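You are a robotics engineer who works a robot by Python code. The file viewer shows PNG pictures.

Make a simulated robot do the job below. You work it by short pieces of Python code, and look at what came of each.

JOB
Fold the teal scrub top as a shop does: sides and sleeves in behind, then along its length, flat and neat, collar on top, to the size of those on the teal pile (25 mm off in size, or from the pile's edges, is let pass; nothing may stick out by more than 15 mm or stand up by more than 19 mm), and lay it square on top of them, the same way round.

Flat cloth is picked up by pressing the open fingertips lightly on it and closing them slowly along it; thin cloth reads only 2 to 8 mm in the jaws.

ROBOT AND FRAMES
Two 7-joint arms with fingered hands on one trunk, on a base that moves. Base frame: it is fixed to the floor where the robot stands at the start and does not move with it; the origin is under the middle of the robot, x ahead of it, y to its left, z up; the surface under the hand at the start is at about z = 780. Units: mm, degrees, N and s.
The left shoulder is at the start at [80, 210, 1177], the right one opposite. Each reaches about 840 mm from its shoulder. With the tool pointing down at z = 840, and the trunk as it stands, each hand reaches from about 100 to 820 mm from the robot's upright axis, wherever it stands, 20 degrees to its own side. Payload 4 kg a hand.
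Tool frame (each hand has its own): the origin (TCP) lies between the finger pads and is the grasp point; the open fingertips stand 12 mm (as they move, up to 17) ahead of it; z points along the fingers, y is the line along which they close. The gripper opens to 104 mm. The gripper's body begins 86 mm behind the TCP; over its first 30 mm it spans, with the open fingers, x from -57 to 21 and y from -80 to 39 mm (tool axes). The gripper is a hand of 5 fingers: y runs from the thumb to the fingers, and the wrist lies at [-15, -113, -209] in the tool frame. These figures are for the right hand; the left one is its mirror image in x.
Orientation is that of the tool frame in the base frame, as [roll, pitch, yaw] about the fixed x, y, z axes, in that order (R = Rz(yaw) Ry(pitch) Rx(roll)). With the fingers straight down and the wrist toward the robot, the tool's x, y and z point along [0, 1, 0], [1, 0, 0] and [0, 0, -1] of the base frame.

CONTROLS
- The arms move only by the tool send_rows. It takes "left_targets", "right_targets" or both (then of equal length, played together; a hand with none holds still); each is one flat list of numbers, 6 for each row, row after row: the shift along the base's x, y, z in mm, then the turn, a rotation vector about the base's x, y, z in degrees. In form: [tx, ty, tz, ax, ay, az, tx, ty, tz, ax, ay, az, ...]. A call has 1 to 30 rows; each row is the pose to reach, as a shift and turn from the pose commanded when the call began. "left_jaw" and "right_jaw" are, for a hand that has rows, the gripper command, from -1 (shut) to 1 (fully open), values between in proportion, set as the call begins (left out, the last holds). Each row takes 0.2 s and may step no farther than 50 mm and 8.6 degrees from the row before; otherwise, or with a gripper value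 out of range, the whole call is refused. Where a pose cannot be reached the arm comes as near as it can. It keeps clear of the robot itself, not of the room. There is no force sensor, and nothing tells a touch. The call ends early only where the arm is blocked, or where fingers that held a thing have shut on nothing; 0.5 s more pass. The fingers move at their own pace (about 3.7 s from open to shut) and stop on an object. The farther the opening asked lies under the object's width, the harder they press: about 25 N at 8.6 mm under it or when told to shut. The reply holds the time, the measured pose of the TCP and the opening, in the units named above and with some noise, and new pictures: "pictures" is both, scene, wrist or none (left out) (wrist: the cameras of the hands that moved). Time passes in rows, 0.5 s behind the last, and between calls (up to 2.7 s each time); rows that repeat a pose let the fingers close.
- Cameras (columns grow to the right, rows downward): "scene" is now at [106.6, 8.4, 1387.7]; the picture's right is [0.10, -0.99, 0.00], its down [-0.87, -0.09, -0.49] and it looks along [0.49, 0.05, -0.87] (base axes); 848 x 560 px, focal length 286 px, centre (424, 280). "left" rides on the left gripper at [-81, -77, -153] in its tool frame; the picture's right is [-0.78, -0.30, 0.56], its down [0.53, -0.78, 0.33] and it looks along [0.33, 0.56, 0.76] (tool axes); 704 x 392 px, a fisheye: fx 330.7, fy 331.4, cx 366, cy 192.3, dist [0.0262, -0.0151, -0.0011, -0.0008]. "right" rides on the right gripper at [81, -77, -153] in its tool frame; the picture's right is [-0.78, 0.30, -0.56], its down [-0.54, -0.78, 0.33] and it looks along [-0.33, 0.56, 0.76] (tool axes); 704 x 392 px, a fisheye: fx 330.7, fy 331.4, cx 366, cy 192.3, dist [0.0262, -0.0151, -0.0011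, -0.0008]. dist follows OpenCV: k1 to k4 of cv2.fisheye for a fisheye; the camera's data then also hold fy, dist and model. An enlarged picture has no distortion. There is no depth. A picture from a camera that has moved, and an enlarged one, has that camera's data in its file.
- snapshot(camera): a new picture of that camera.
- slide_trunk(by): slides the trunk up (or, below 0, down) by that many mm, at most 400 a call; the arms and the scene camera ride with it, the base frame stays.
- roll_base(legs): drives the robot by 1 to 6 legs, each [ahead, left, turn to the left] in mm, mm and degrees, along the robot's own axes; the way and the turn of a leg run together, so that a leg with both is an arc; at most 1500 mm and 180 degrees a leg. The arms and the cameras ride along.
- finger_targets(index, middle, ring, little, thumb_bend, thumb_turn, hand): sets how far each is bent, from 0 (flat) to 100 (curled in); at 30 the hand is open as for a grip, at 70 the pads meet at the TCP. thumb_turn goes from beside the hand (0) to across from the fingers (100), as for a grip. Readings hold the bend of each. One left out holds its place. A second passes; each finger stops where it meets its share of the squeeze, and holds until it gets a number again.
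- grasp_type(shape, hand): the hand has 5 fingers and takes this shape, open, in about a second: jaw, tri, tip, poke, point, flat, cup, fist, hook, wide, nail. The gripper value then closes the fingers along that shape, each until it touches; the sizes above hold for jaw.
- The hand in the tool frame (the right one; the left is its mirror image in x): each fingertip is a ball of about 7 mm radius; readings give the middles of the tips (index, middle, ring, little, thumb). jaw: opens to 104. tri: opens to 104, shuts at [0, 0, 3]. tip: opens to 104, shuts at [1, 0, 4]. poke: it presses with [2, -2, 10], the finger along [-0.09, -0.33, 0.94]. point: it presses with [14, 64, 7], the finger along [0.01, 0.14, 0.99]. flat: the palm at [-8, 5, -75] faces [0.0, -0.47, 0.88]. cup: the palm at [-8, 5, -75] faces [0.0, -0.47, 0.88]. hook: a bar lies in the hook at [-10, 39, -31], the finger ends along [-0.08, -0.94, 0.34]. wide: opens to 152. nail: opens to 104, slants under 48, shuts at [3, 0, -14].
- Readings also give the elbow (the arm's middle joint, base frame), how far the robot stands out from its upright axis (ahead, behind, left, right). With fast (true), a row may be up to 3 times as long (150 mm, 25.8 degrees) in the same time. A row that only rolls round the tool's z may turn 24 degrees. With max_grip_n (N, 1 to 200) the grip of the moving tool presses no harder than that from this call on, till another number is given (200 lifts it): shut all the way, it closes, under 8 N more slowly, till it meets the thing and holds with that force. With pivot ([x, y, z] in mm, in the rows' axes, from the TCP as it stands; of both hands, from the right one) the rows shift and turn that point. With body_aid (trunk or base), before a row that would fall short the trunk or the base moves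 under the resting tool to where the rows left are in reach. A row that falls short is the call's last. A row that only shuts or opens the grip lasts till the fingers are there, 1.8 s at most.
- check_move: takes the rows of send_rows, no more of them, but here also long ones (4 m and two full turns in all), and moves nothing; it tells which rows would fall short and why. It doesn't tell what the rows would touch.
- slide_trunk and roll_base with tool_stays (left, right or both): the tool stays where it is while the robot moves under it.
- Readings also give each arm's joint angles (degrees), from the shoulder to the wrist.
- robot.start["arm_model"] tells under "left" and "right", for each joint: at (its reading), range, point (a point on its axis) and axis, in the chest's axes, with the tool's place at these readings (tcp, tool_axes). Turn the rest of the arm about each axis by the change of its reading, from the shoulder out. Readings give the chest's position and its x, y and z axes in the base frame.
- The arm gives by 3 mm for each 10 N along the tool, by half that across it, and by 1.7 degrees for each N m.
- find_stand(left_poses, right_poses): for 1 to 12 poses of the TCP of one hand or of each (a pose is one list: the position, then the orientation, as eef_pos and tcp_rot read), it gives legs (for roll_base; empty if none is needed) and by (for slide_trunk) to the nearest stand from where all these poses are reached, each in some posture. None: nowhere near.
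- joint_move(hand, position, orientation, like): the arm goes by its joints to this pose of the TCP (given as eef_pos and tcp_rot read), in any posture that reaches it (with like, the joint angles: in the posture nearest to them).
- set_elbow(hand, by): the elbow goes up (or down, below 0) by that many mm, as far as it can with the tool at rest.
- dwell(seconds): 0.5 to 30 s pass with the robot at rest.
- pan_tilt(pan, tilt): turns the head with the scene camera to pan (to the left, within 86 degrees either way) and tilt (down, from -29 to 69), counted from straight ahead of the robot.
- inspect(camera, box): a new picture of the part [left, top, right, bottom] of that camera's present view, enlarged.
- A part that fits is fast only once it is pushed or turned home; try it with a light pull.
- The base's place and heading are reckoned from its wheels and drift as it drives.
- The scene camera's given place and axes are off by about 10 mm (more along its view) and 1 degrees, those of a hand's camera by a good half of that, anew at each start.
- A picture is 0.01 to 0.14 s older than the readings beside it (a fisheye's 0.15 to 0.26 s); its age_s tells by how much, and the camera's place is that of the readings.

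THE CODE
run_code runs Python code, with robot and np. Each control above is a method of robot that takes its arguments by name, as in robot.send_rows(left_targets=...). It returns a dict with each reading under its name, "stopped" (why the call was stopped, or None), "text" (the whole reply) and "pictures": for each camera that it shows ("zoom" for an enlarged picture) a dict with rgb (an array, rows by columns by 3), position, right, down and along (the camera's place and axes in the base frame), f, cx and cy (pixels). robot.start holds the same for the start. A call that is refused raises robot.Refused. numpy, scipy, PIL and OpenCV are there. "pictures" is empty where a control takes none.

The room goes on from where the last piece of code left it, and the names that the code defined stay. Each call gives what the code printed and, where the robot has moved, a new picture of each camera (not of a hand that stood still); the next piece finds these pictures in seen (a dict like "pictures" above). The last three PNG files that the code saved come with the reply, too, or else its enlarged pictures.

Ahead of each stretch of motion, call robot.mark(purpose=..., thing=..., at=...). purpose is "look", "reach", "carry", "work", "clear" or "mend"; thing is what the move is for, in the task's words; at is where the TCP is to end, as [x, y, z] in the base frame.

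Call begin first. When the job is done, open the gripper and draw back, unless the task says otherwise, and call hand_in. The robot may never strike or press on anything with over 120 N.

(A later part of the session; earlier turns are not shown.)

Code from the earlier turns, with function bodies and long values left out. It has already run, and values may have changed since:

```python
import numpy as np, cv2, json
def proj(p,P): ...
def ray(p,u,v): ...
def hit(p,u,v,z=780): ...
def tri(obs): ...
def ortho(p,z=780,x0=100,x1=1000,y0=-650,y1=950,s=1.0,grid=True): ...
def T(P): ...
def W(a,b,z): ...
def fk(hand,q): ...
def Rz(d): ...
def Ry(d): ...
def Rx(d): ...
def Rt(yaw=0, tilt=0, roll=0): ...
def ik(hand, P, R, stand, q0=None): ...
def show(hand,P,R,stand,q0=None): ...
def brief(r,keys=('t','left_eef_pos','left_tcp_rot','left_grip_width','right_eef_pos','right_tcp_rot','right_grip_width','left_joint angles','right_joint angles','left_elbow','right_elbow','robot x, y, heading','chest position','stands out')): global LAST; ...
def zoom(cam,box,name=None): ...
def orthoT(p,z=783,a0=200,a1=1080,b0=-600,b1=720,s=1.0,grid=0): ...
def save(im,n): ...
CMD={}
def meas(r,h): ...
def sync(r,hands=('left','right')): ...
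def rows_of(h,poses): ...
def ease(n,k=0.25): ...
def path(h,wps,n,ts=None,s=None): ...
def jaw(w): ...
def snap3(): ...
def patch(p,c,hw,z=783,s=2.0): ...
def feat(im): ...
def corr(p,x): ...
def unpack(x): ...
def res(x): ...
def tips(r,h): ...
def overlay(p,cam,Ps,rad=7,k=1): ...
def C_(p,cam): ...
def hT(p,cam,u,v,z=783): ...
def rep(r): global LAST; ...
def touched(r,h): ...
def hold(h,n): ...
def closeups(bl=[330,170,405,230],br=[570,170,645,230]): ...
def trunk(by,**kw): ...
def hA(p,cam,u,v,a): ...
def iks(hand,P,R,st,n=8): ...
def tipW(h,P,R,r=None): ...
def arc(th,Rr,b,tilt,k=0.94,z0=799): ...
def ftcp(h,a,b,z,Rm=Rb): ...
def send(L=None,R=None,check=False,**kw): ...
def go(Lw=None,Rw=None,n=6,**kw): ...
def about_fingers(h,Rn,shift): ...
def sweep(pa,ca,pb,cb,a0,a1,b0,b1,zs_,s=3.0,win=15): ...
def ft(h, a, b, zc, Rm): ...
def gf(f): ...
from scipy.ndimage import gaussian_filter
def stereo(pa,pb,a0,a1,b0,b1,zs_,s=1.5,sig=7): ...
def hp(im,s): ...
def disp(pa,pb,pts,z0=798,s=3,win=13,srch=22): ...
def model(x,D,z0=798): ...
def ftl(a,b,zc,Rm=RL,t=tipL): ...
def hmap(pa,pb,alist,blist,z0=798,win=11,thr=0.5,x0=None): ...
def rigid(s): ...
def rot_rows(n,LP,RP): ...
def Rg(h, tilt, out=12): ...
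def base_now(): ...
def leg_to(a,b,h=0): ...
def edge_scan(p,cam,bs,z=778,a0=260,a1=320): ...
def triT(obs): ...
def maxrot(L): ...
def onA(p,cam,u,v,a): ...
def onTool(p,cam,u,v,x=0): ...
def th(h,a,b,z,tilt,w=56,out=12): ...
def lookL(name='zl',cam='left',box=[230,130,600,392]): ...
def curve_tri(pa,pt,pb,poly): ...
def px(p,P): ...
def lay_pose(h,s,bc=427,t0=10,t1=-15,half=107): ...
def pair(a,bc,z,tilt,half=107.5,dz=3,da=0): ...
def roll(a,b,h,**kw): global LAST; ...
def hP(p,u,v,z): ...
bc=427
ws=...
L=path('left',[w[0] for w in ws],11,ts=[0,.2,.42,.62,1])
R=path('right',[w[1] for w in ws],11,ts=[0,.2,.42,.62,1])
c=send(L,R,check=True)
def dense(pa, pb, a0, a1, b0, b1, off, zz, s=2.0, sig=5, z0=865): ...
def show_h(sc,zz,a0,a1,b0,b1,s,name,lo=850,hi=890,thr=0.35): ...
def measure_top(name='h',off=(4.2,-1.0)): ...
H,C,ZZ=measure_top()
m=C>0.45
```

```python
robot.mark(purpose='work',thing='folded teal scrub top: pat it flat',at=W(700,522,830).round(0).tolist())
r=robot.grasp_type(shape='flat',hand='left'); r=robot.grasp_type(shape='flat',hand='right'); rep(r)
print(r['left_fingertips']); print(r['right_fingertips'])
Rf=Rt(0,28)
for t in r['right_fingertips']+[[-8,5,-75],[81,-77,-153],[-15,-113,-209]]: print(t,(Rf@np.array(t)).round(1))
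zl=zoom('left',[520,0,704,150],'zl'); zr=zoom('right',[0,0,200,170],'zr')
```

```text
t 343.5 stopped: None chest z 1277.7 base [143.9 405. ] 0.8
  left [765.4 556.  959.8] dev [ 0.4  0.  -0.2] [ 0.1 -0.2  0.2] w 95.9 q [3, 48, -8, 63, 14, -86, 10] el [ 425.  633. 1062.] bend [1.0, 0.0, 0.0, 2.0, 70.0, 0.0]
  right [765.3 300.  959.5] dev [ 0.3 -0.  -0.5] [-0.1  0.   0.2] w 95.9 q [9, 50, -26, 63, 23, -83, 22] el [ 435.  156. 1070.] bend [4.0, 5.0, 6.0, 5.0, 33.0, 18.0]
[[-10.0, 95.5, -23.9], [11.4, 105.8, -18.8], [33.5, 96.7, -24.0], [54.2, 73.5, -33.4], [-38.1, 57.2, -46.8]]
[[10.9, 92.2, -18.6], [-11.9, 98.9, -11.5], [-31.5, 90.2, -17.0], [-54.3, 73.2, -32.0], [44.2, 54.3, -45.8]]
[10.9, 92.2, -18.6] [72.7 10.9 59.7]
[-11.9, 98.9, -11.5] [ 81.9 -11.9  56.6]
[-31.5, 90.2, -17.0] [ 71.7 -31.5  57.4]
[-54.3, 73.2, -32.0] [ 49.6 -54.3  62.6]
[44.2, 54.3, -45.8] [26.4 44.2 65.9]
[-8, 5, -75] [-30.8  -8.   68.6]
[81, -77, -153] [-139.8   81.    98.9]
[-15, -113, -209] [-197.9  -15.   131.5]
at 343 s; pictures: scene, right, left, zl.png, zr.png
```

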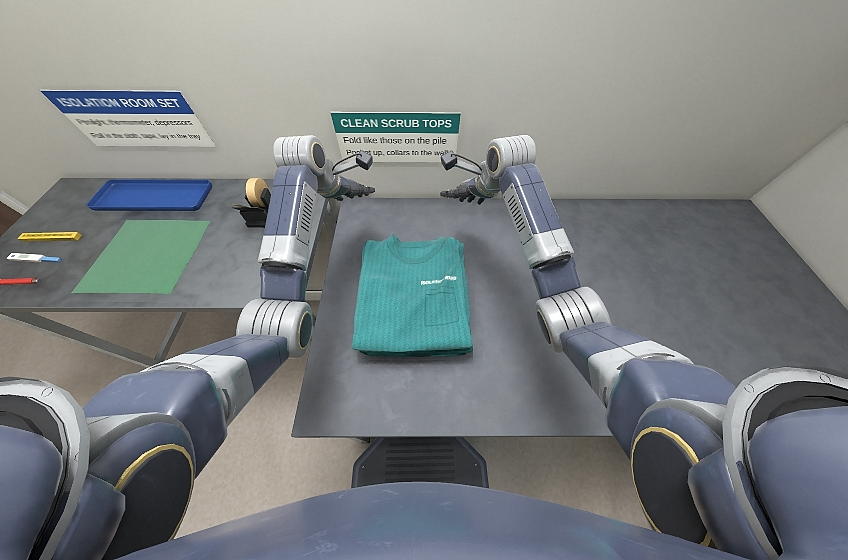

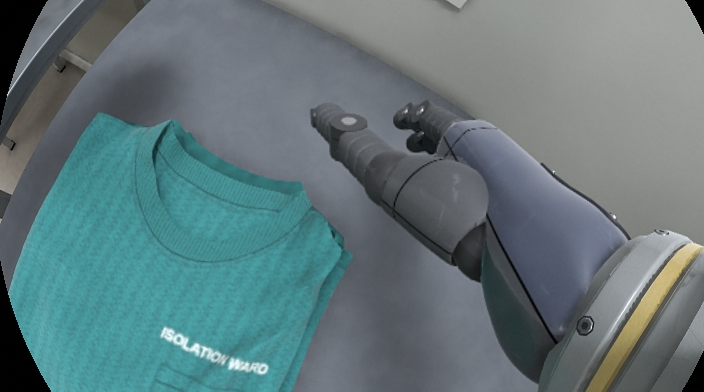

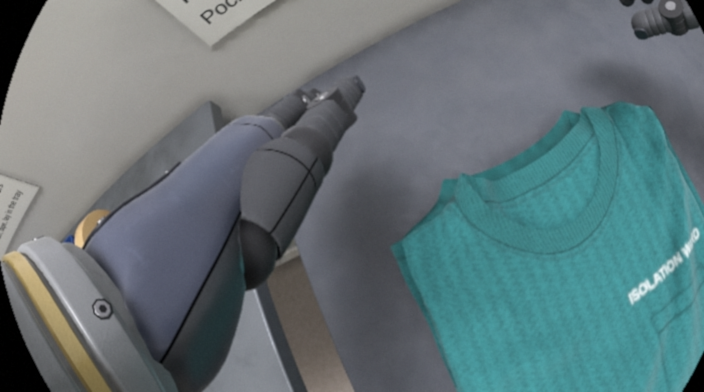

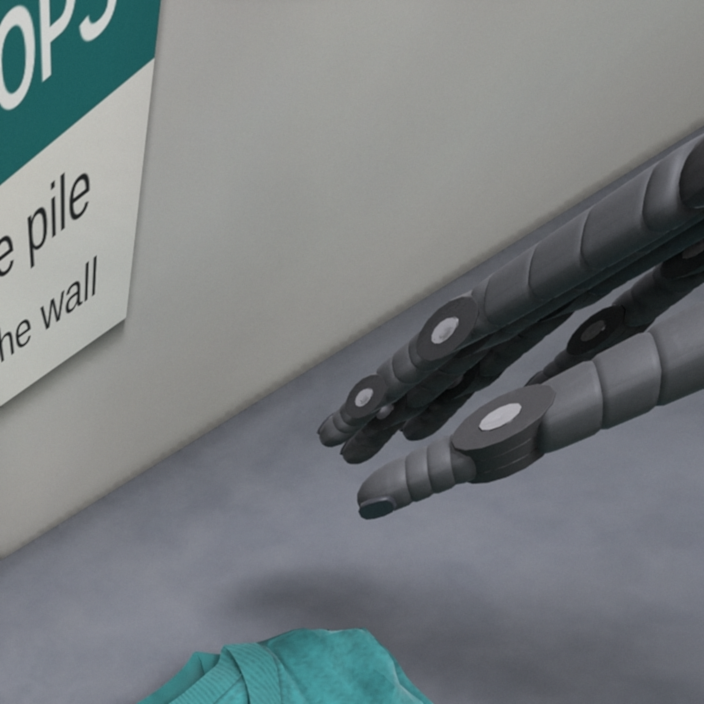

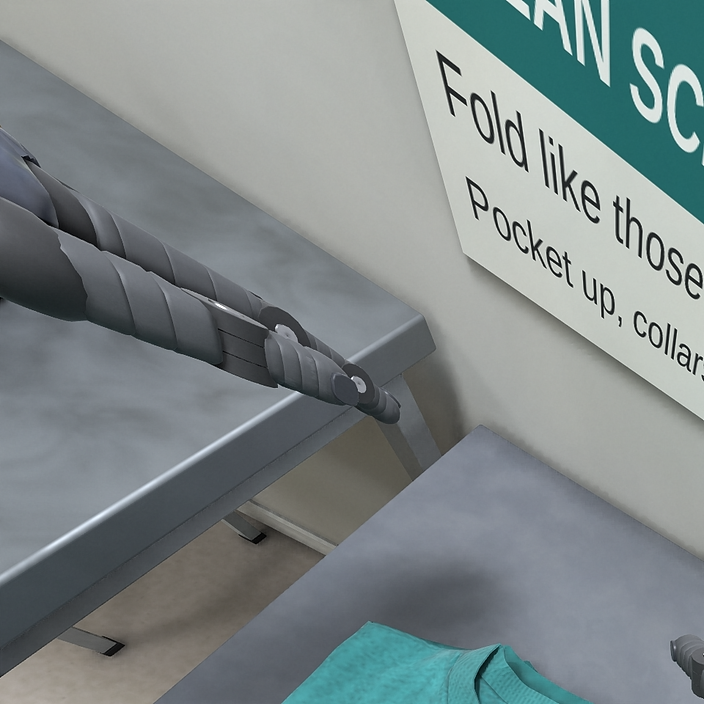

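```python
def fl(a,z,tilt=27,bl=516,br=329):
    return (np.array([a,bl,z]),Rt(-8,tilt)),(np.array([a,br,z]),Rt(8,tilt))
ws=[fl(730,895,8,530,318),fl(700,838),fl(700,803)]
L=path('left',[w[0] for w in ws],14,ts=[0,.42,.8,1]); R=path('right',[w[1] for w in ws],14,ts=[0,.42,.8,1]); print(maxrot(L))
nxt=[fl(690,835),fl(550,835),fl(545,799)]
c=send(L+[w[0] for w in nxt],R+[w[1] for w in nxt],check=True)
if 'every row' in c['text']:
    r=send(L,R)
    for h in ('left','right'):
        Pm,Rm=meas(r,h); print([(Pm+Rm@np.array(t)).round(0).tolist() for t in r[h+'_fingertips']])
    zs=zoom('scene',[320,205,520,380],'zs')
```

```text
5.5
every row is in reach
t 346.7 stopped: None chest z 1277.7 base [143.9 405. ] 0.8
  left [699.7 516.1 802.7] dev [-0.3  0.1 -0.3] [-0.  -0.1 -0.2] w 95.9 q [2, 3, -14, 76, -12, -15, 14] el [214. 620. 977.] bend [1.0, 0.0, 0.0, 2.0, 32.0, 0.0]
  right [699.2 329.3 803.2] dev [-0.8  0.3  0.2] [-0.2 -0.1  0. ] w 0.0 q [13, 4, -33, 75, -35, -19, 41] el [226. 183. 977.] bend [0.0, 0.0, 0.0, 2.0, 70.0, 0.0]
[[772.0, 496.0, 867.0], [786.0, 515.0, 868.0], [779.0, 539.0, 868.0], [757.0, 563.0, 866.0], [723.0, 471.0, 870.0]]
[[771.0, 352.0, 868.0], [786.0, 330.0, 868.0], [779.0, 307.0, 869.0], [756.0, 281.0, 866.0], [723.0, 373.0, 871.0]]
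at 347 s; pictures: scene, right, left, zs.png
```

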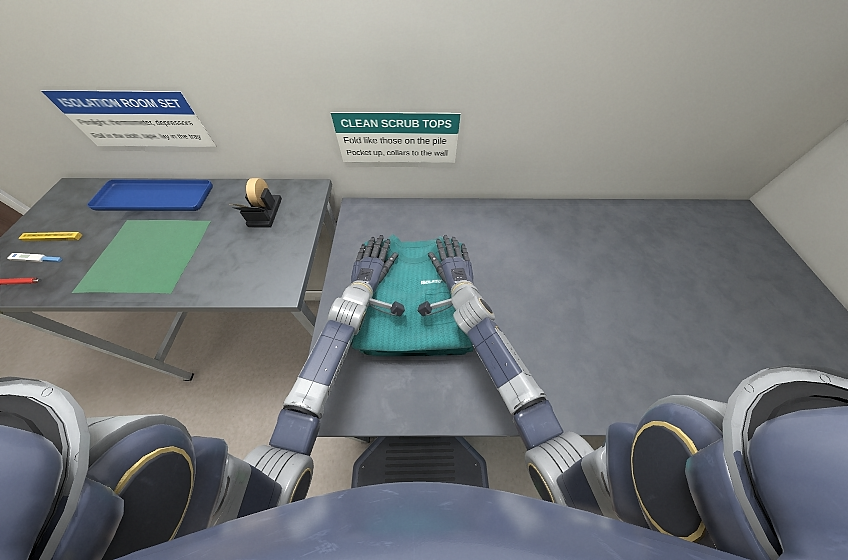

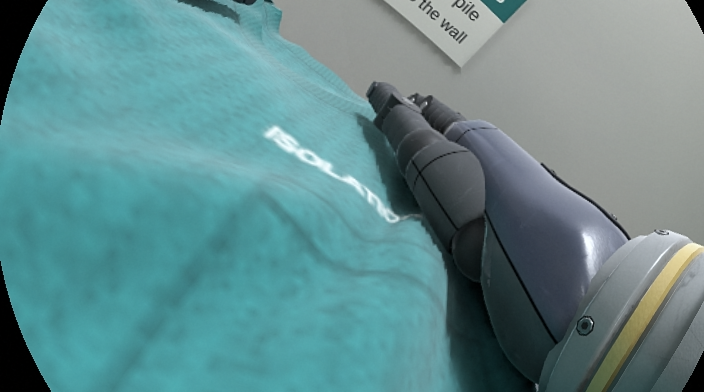

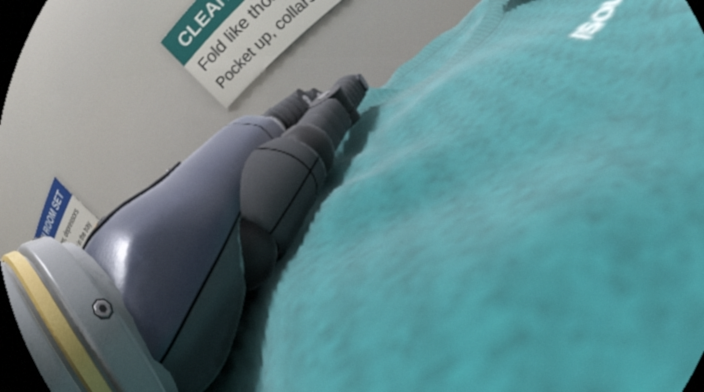

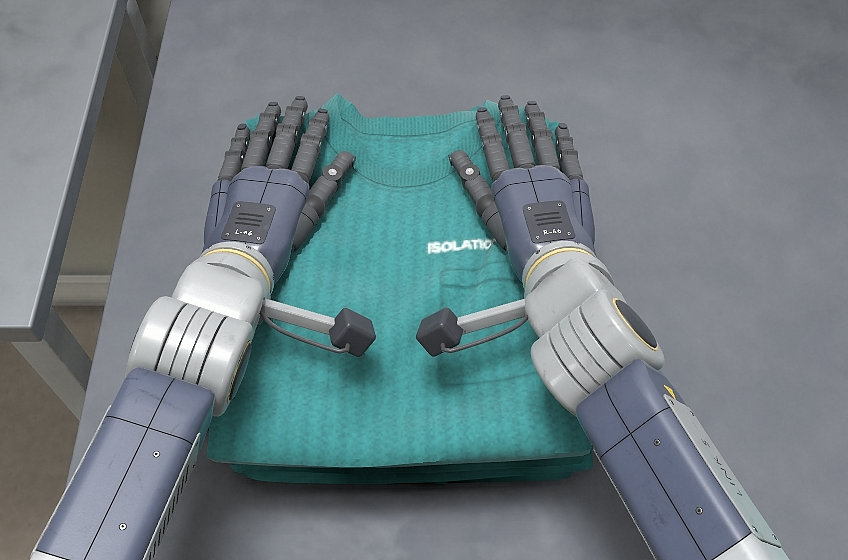

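```python
w=fl(700,797,26.5)
r=go([w[0]],[w[1]],n=3)
for h in ('left','right'):
    Pm,Rm=meas(r,h); print([(Pm+Rm@np.array(t)).round(0).tolist() for t in r[h+'_fingertips']])
```

```text
t 347.7 stopped: None chest z 1277.7 base [143.9 405. ] 0.8
  left [699.7 516.2 797.5] dev [-0.3  0.2  0.5] [-0.1 -0.1 -0.2] w 95.9 q [2, 4, -14, 75, -12, -15, 14] el [216. 621. 977.] bend [1.0, 0.0, 0.0, 2.0, 32.0, 0.0]
  right [699.6 329.3 796.9] dev [-0.4  0.3 -0.1] [-0. -0.  0.] w 0.0 q [13, 5, -33, 74, -35, -18, 42] el [228. 183. 977.] bend [0.0, 0.0, 0.0, 2.0, 70.0, 0.0]
[[772.0, 496.0, 862.0], [787.0, 515.0, 862.0], [779.0, 539.0, 862.0], [758.0, 563.0, 860.0], [724.0, 471.0, 865.0]]
[[772.0, 352.0, 861.0], [787.0, 330.0, 861.0], [781.0, 307.0, 862.0], [757.0, 281.0, 859.0], [725.0, 373.0, 864.0]]
at 348 s; pictures: scene, right, left
```

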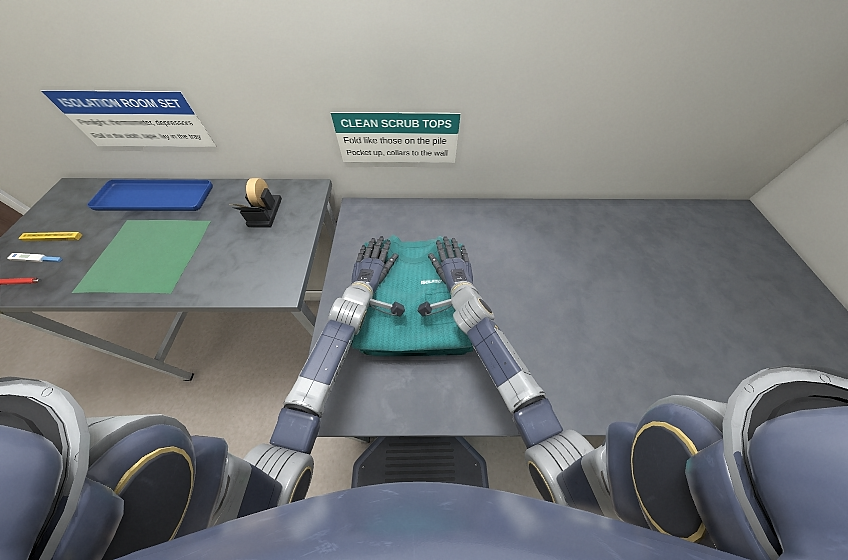

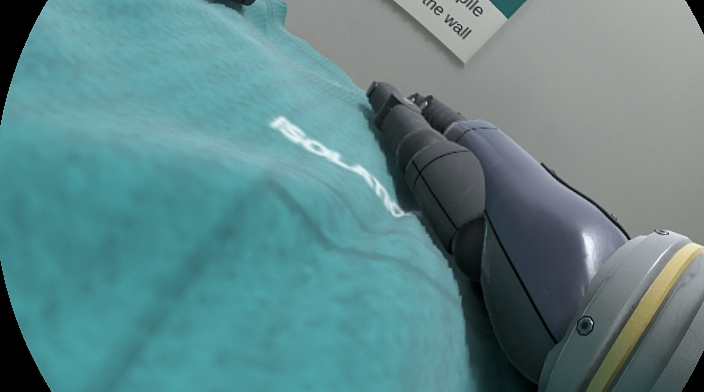

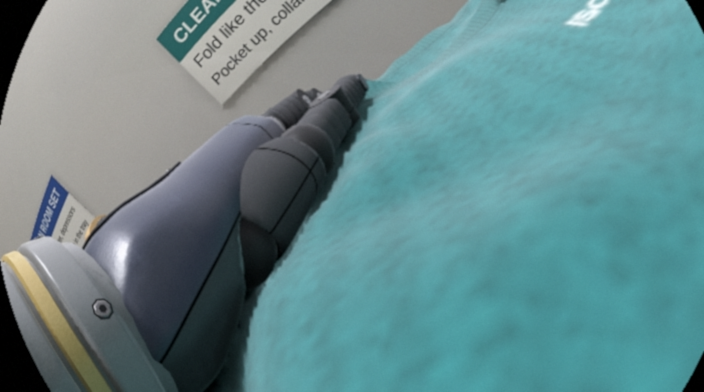

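```python
robot.mark(purpose='work',thing='folded teal scrub top: pat it flat',at=W(540,516,796).round(0).tolist())
ws=[fl(699,820,26.5),fl(680,838),fl(560,838),fl(541,820,28),fl(540,797,28)]
L=path('left',[w[0] for w in ws],13,ts=[0,.14,.27,.7,.83,1]); R=path('right',[w[1] for w in ws],13,ts=[0,.14,.27,.7,.83,1])
c=send(L,R,check=True)
if 'every row' in c['text']:
    r=send(L,R)
    for h in ('left','right'):
        Pm,Rm=meas(r,h); print([(Pm+Rm@np.array(t)).round(0).tolist() for t in r[h+'_fingertips']])
    zs=zoom('scene',[320,205,520,380],'zs')
```

```text
every row is in reach
t 351.5 stopped: None chest z 1277.7 base [143.9 405. ] 0.8
  left [539.8 515.3 796.4] dev [-0.2 -0.7 -0.6] [ 0.1 -0.1 -0. ] w 95.9 q [8, -28, -16, 95, -17, -3, 9] el [  61.  598. 1021.] bend [1.0, 0.0, 0.0, 0.0, 32.0, 0.0]
  right [539.6 329.2 797.5] dev [-0.4  0.2  0.5] [-0.3 -0.   0.1] w 0.0 q [23, -30, -28, 94, -36, -2, 21] el [  64.  248. 1028.] bend [0.0, 0.0, 0.0, 2.0, 32.0, 0.0]
[[611.0, 495.0, 862.0], [625.0, 515.0, 863.0], [618.0, 538.0, 863.0], [596.0, 562.0, 863.0], [562.0, 470.0, 864.0]]
[[611.0, 352.0, 863.0], [625.0, 330.0, 864.0], [619.0, 307.0, 865.0], [595.0, 281.0, 861.0], [561.0, 375.0, 865.0]]
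at 352 s; pictures: scene, right, left, zs.png
```

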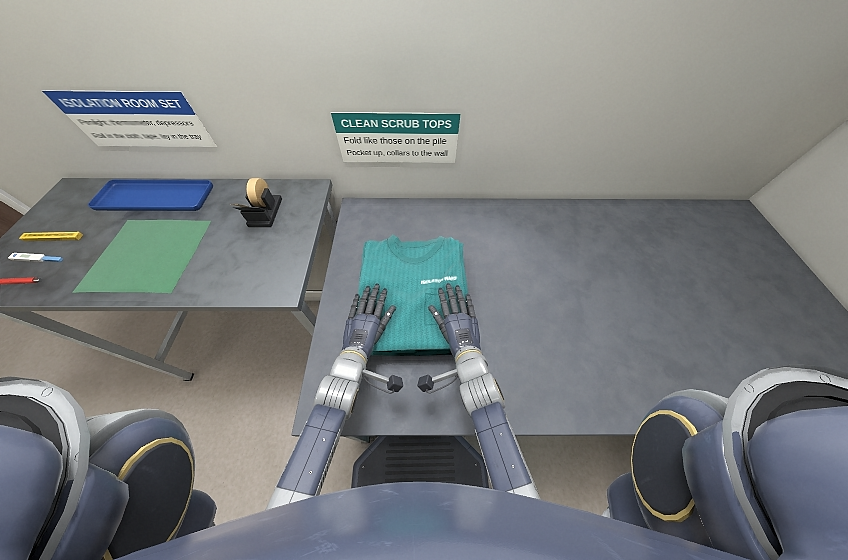

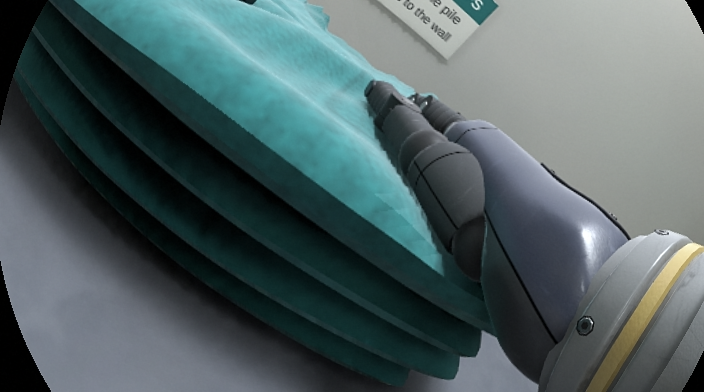

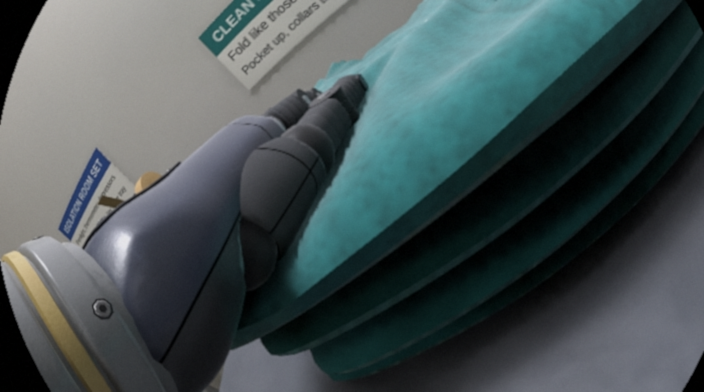

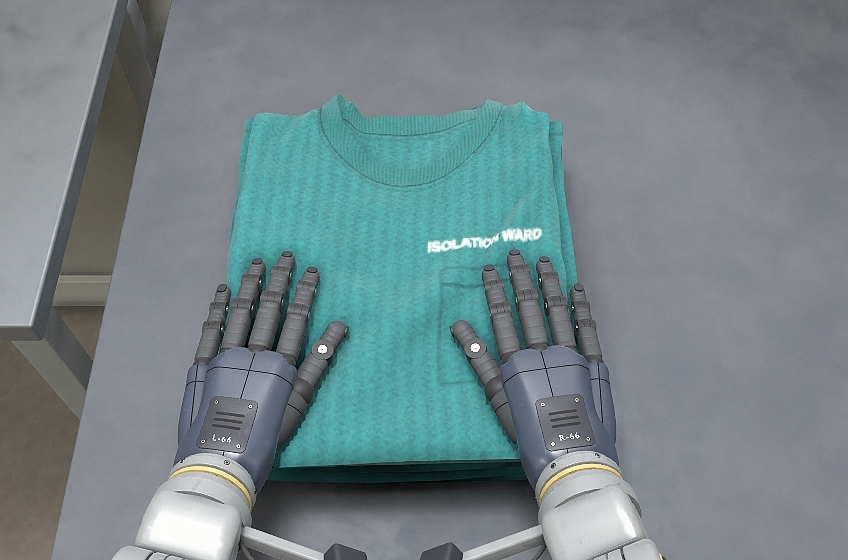

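```python
w=fl(540,793.5,28)
r=go([w[0]],[w[1]],n=2)
robot.mark(purpose='clear',thing='folded teal scrub top on the pile',at=W(590,595,960).round(0).tolist())
ws=[fl(540,825,28),fl(560,890,14,548,300),fl(590,960,-6,595,255)]
L=path('left',[w[0] for w in ws],10,ts=[0,.18,.58,1]); R=path('right',[w[1] for w in ws],10,ts=[0,.18,.58,1]); print(maxrot(L))
c=send(L,R,check=True)
if 'every row' in c['text']:
    r=send(L,R)
    zs=zoom('scene',[320,205,520,380],'zs')
    zr=zoom('right',[0,0,400,392]); zl=zoom('left',[320,0,704,392])
    hmap(C_(zs,'scene'),C_(zr,'right'),range(800,460,-20),range(550,280,-20),z0=865)
```

```text
t 354.1 stopped: None chest z 1277.7 base [143.9 405. ] 0.7
  left [540.4 515.5 794.2] dev [ 0.4 -0.5  0.7] [ 0.1 -0.1 -0. ] w 95.9 q [8, -27, -16, 94, -17, -3, 9] el [  63.  598. 1020.] bend [0.0, 0.0, 0.0, 0.0, 32.0, 0.0]
  right [540.  329.1 793.8] dev [-0.   0.1  0.3] [-0.2 -0.1  0. ] w 0.0 q [23, -30, -28, 93, -36, -1, 21] el [  64.  250. 1027.] bend [0.0, 0.0, 0.0, 2.0, 70.0, 0.0]
5.8
every row is in reach
t 356.6 stopped: None chest z 1277.9 base [143.9 405. ] 0.8
  left [591.1 594.5 959.7] dev [ 1.1 -0.5 -0.3] [-0.  -0.3 -0. ] w 95.9 q [0, 14, 1, 113, 5, -96, -8] el [272. 616. 983.] bend [0.0, 0.0, 0.0, 0.0, 32.0, 0.0]
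  right [590.3 254.5 959.9] dev [ 0.3 -0.5 -0.1] [-0.   0.1  0.2] w 0.0 q [8, 15, -15, 113, 4, -96, 2] el [278. 183. 983.] bend [0.0, 0.0, 0.0, 1.0, 70.0, 0.0]
offset [-1.7 -1.  -0.2] 226 cams [ 243.  403. 1495.] [ 514.  324. 1122.]
       550  530  510  490  470  450  430  410  390  370  350  330  310  290
 800     .    .    .    .    .    .    .    .    .    .  845  852    .    .
 780   865  859    .    .  862    .  850  849    .  847    .  854    .    .
 760   865  858    .    .    .  848  848  848  848  851  856  854  865    .
 740   865  860  858  858  857  847  847  846  847  854  857  858  867    .
 720   867  861  858  858  856  850  847  848  851  854  856  858    .    .
 700   869  864  860  857  855  853  851  852  852  855  855  858    .    .
 680   868  863  862  858  856  855  855  853  853  855  856  858  862    .
 660   868  863  862  860  858  857  857  855  854  856  857  861  858  857
 640   869  867  866  865  860  856  856  856  856  859  859  860  858  855
 620   866  862  862  863  860  856  855  856  856  862  861  858  859  857
 600   865  862  863  863  861  858  856  858  864  860  861  858  860    .
 580     .  861  863  865  865  865  862  865  862  858  861  858  861  866
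 560   866  861  860  863  865  865  866  862  856  859  858  856  863  866
 540     .  861  858  860  864  867  866  856  855  857  856  857  866  854
 520     .  862  858  859  864  865  860  855  855  855  857  858  865  867
 500     .    .  859  860  865  863  857  855  856  859  860  862  868  870
 480     .    .    .  864  865  862  860  860  863  865  865  865  868  868
at 357 s; pictures: scene, right, left, zs.png
```

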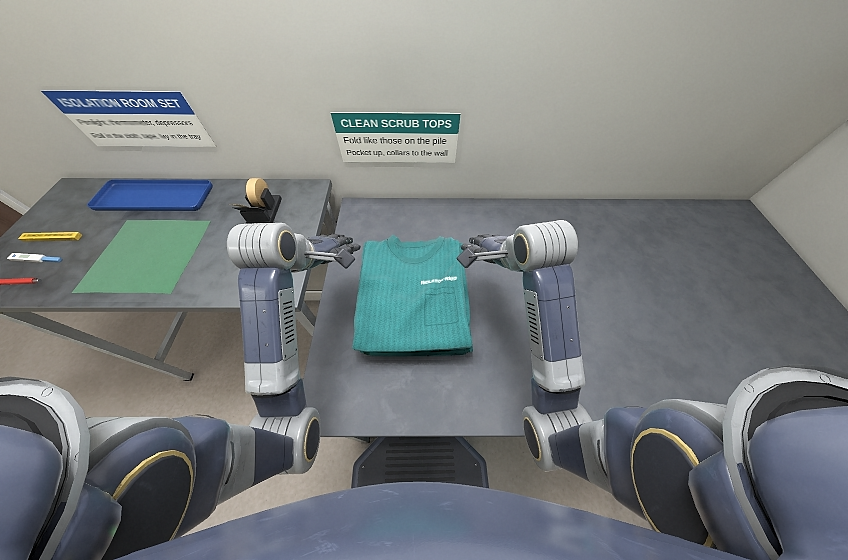

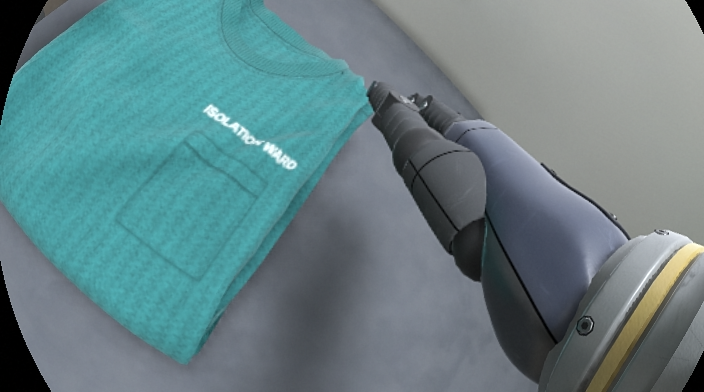

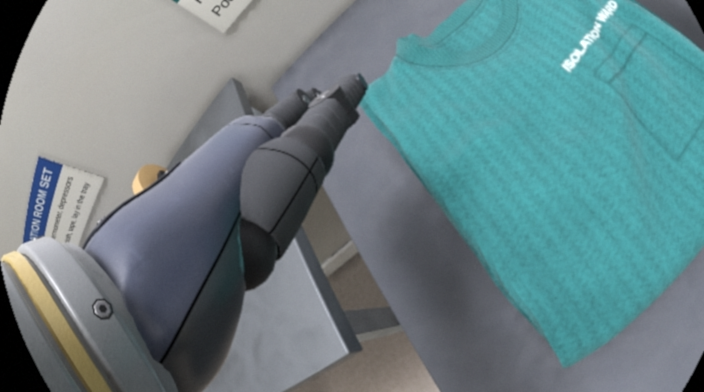

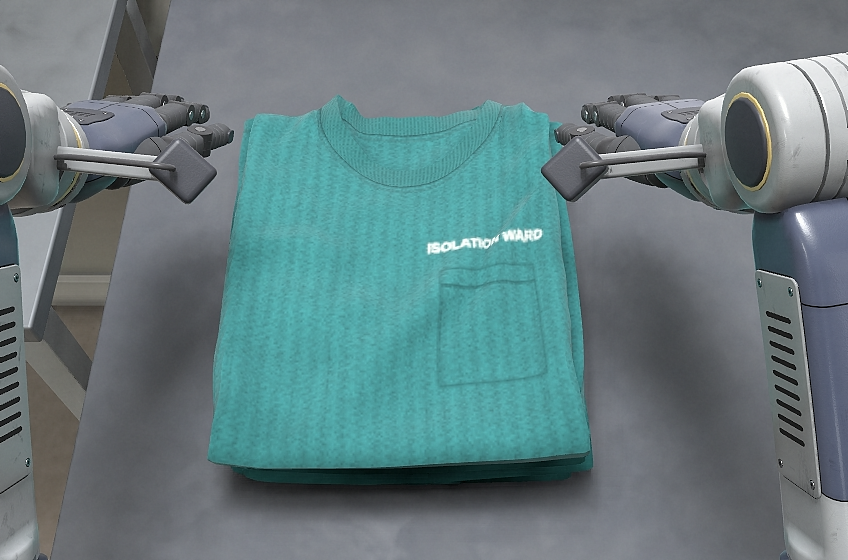

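```python
zs1=zoom('scene',[345,228,485,300]); zs2=zoom('scene',[340,280,490,365])
zr1=zoom('right',[130,0,390,220]); zr2=zoom('right',[0,40,300,380])
zl1=zoom('left',[350,0,600,220]); zl2=zoom('left',[430,40,704,380])
zz=np.arange(835,900,1.0); box=(440,830,260,590)
hmap(C_(zs,'scene'),C_(zl,'left'),range(780,460,-40),range(550,280,-20),z0=862)
scs=[dense(C_(p,'scene'),C_(q,'right'),*box,(-1.7,-1.0),zz,sig=4) for p in (zs1,zs2) for q in (zr1,zr2)]
H,C=show_h(np.max(scs,0),zz,*box,2.0,'h',lo=840,hi=880,thr=0.45)
m=(C>0.55)&(H>843); print(np.percentile(H[m],[5,25,50,75,90,97,99]))
o=np.hstack([orthoT(C_(zs,'scene'),855,430,840,250,600,1.6,50),orthoT(C_(zr,'right'),855,430,840,250,600,1.6,50),orthoT(C_(zl,'left'),855,430,840,250,600,1.6,50)]); save(o,'o')
save(np.hstack([zr1['rgb'],zl1['rgb']]),'w')
```

```text
offset [-0.2  1.2  0.2] 106 cams [ 243.  403. 1495.] [ 521.  531. 1112.]
       550  530  510  490  470  450  430  410  390  370  350  330  310  290
 780     .    .  856  858    .  846    .  849  843  846    .    .  866  866
 740   861  858  855  854    .  844  844  844  846  852  855  857  865    .
 700   863  860  856  854  853  851  850  849  850  853  854  857    .    .
 660   863  860  858  857  854  854  854  853  852  854  855  861  859    .
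 620   862  857  857  859  857  853  853  853  857  859  860  858  858    .
 580   864  858  859  862  862  862  860  862    .  856  859  856  859    .
 540   865  857  854  856  860  864    .    .  853  855  855  855  865  852
 500   868  860  855  856  861  860  854  852  854  857  858    .    .    .
[847. 856. 860. 864. 867. 870. 889.]
at 357 s; pictures: h.png, o.png, w.png
```

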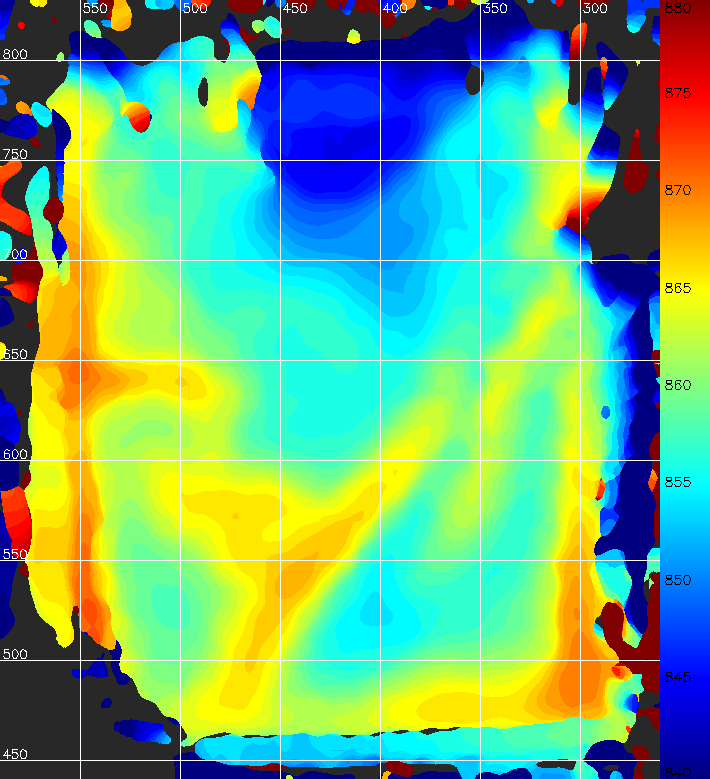

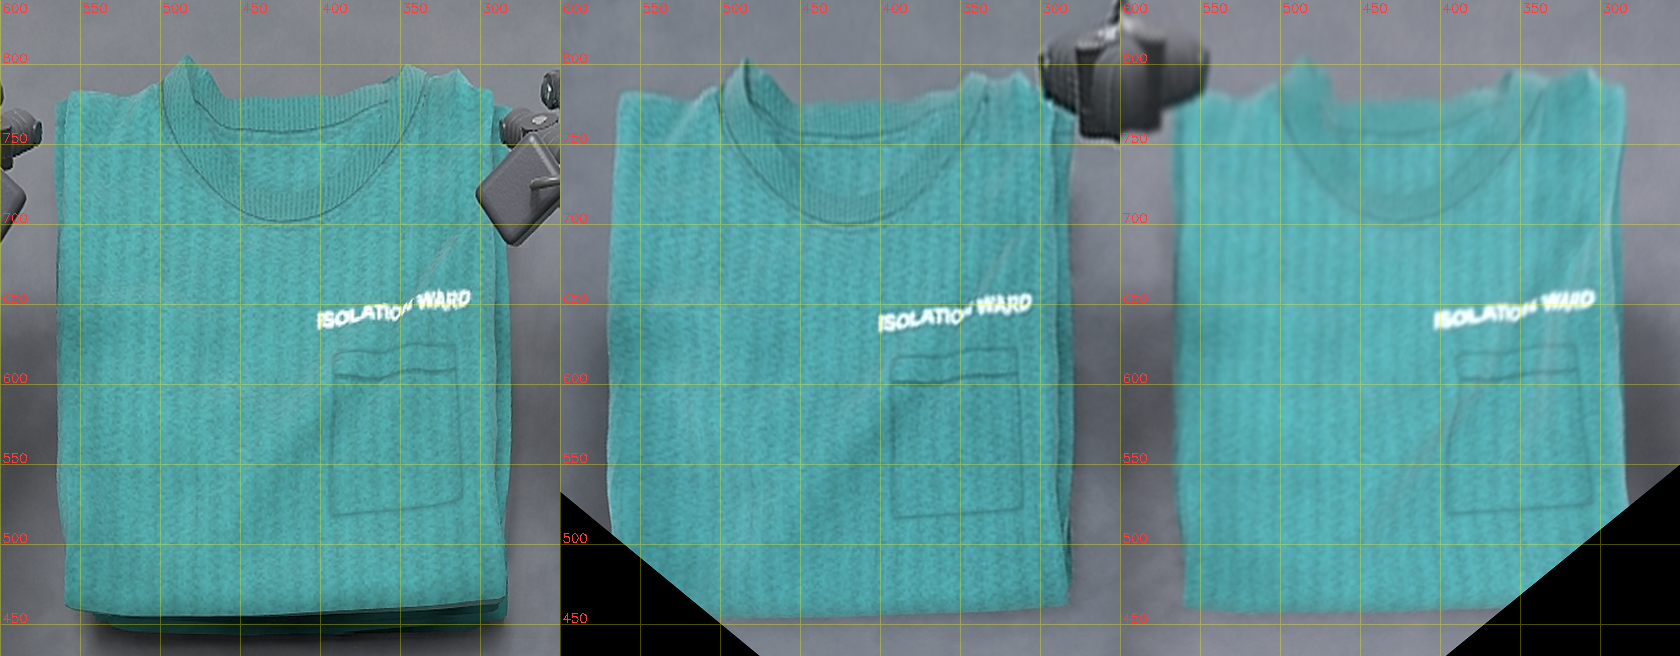

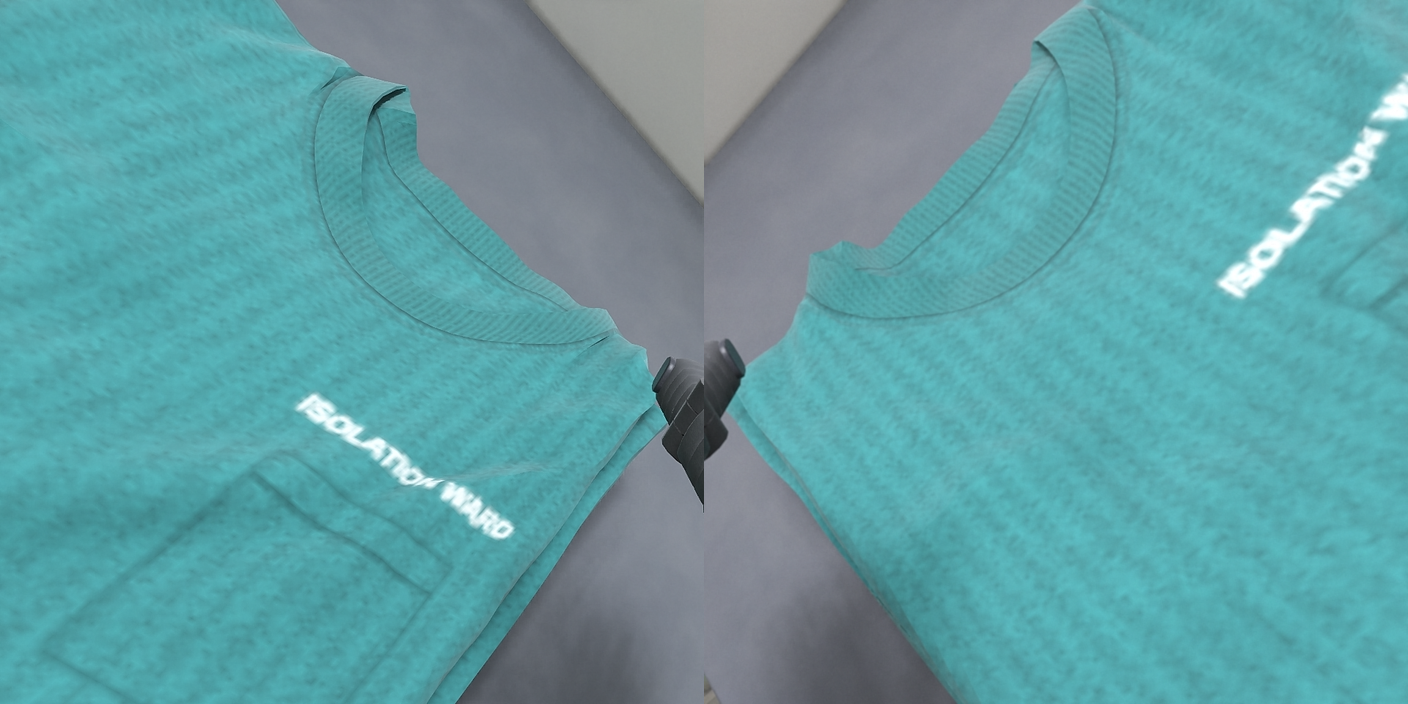

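```python
robot.mark(purpose='clear',thing='hands open, clear of the teal pile',at=W(590,595,960).round(0).tolist())
r=robot.grasp_type(shape='jaw',hand='left'); r=robot.grasp_type(shape='jaw',hand='right'); rep(r)
zs=zoom('scene',[320,205,520,380],'zs')
```

```text
t 358.4 stopped: None chest z 1277.9 base [143.9 405. ] 0.8
  left [591.3 594.4 959.2] dev [ 1.3 -0.6 -0.8] [ 0.  -0.4 -0. ] w 97.1 q [0, 14, 1, 113, 5, -96, -8] el [272. 616. 983.] bend [33.0, 30.0, 30.0, 32.0, 34.0, 97.0]
  right [590.7 254.6 959.9] dev [ 0.7 -0.4 -0.1] [-0.   0.1  0.2] w 97.9 q [8, 15, -15, 113, 4, -96, 2] el [278. 183. 983.] bend [29.0, 28.0, 26.0, 26.0, 32.0, 91.0]
at 358 s; pictures: scene, right, zs.png
```

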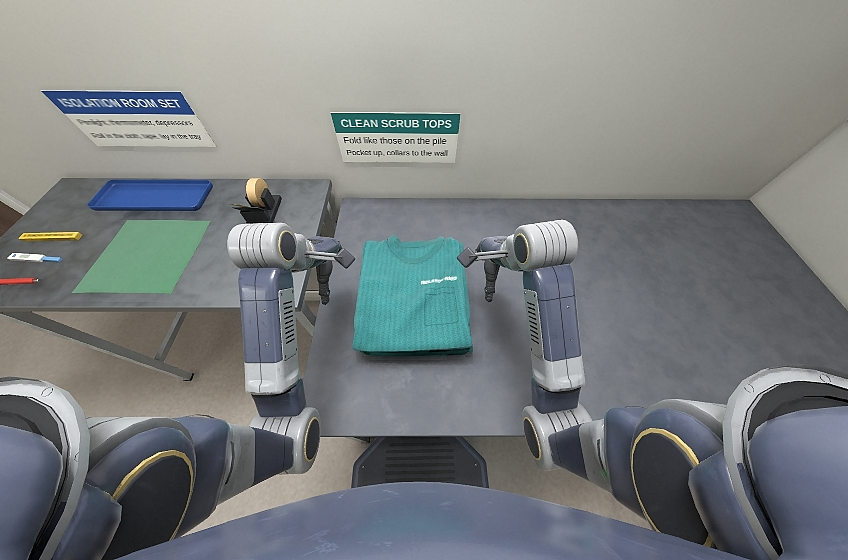

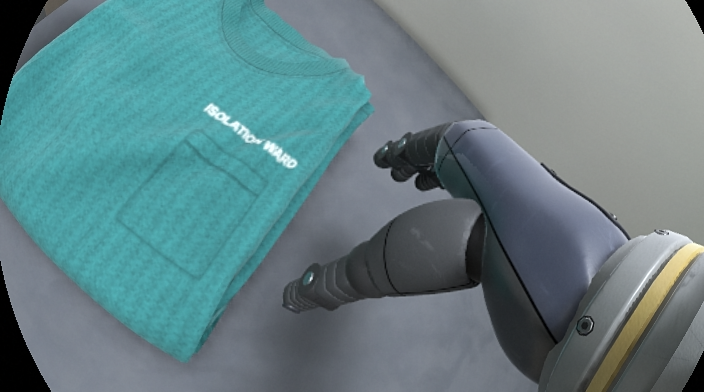

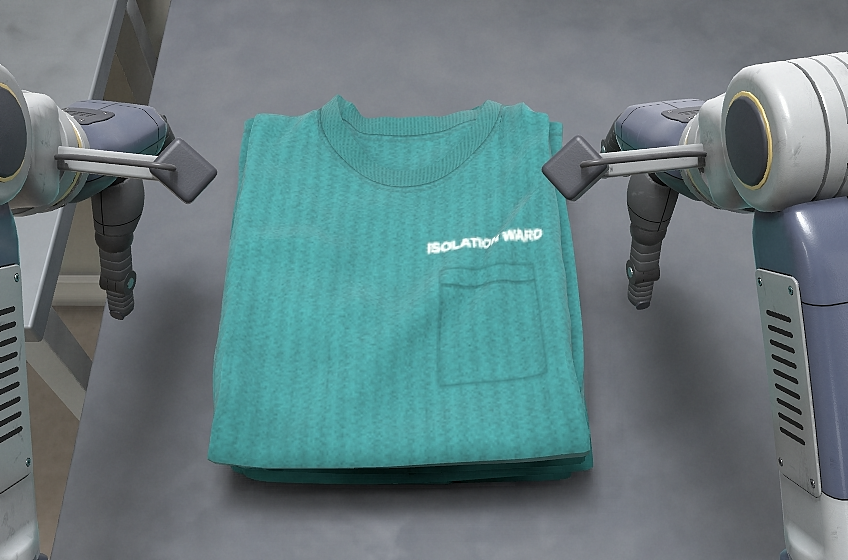

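Request:
hand_in()

```text
Handed in.
```

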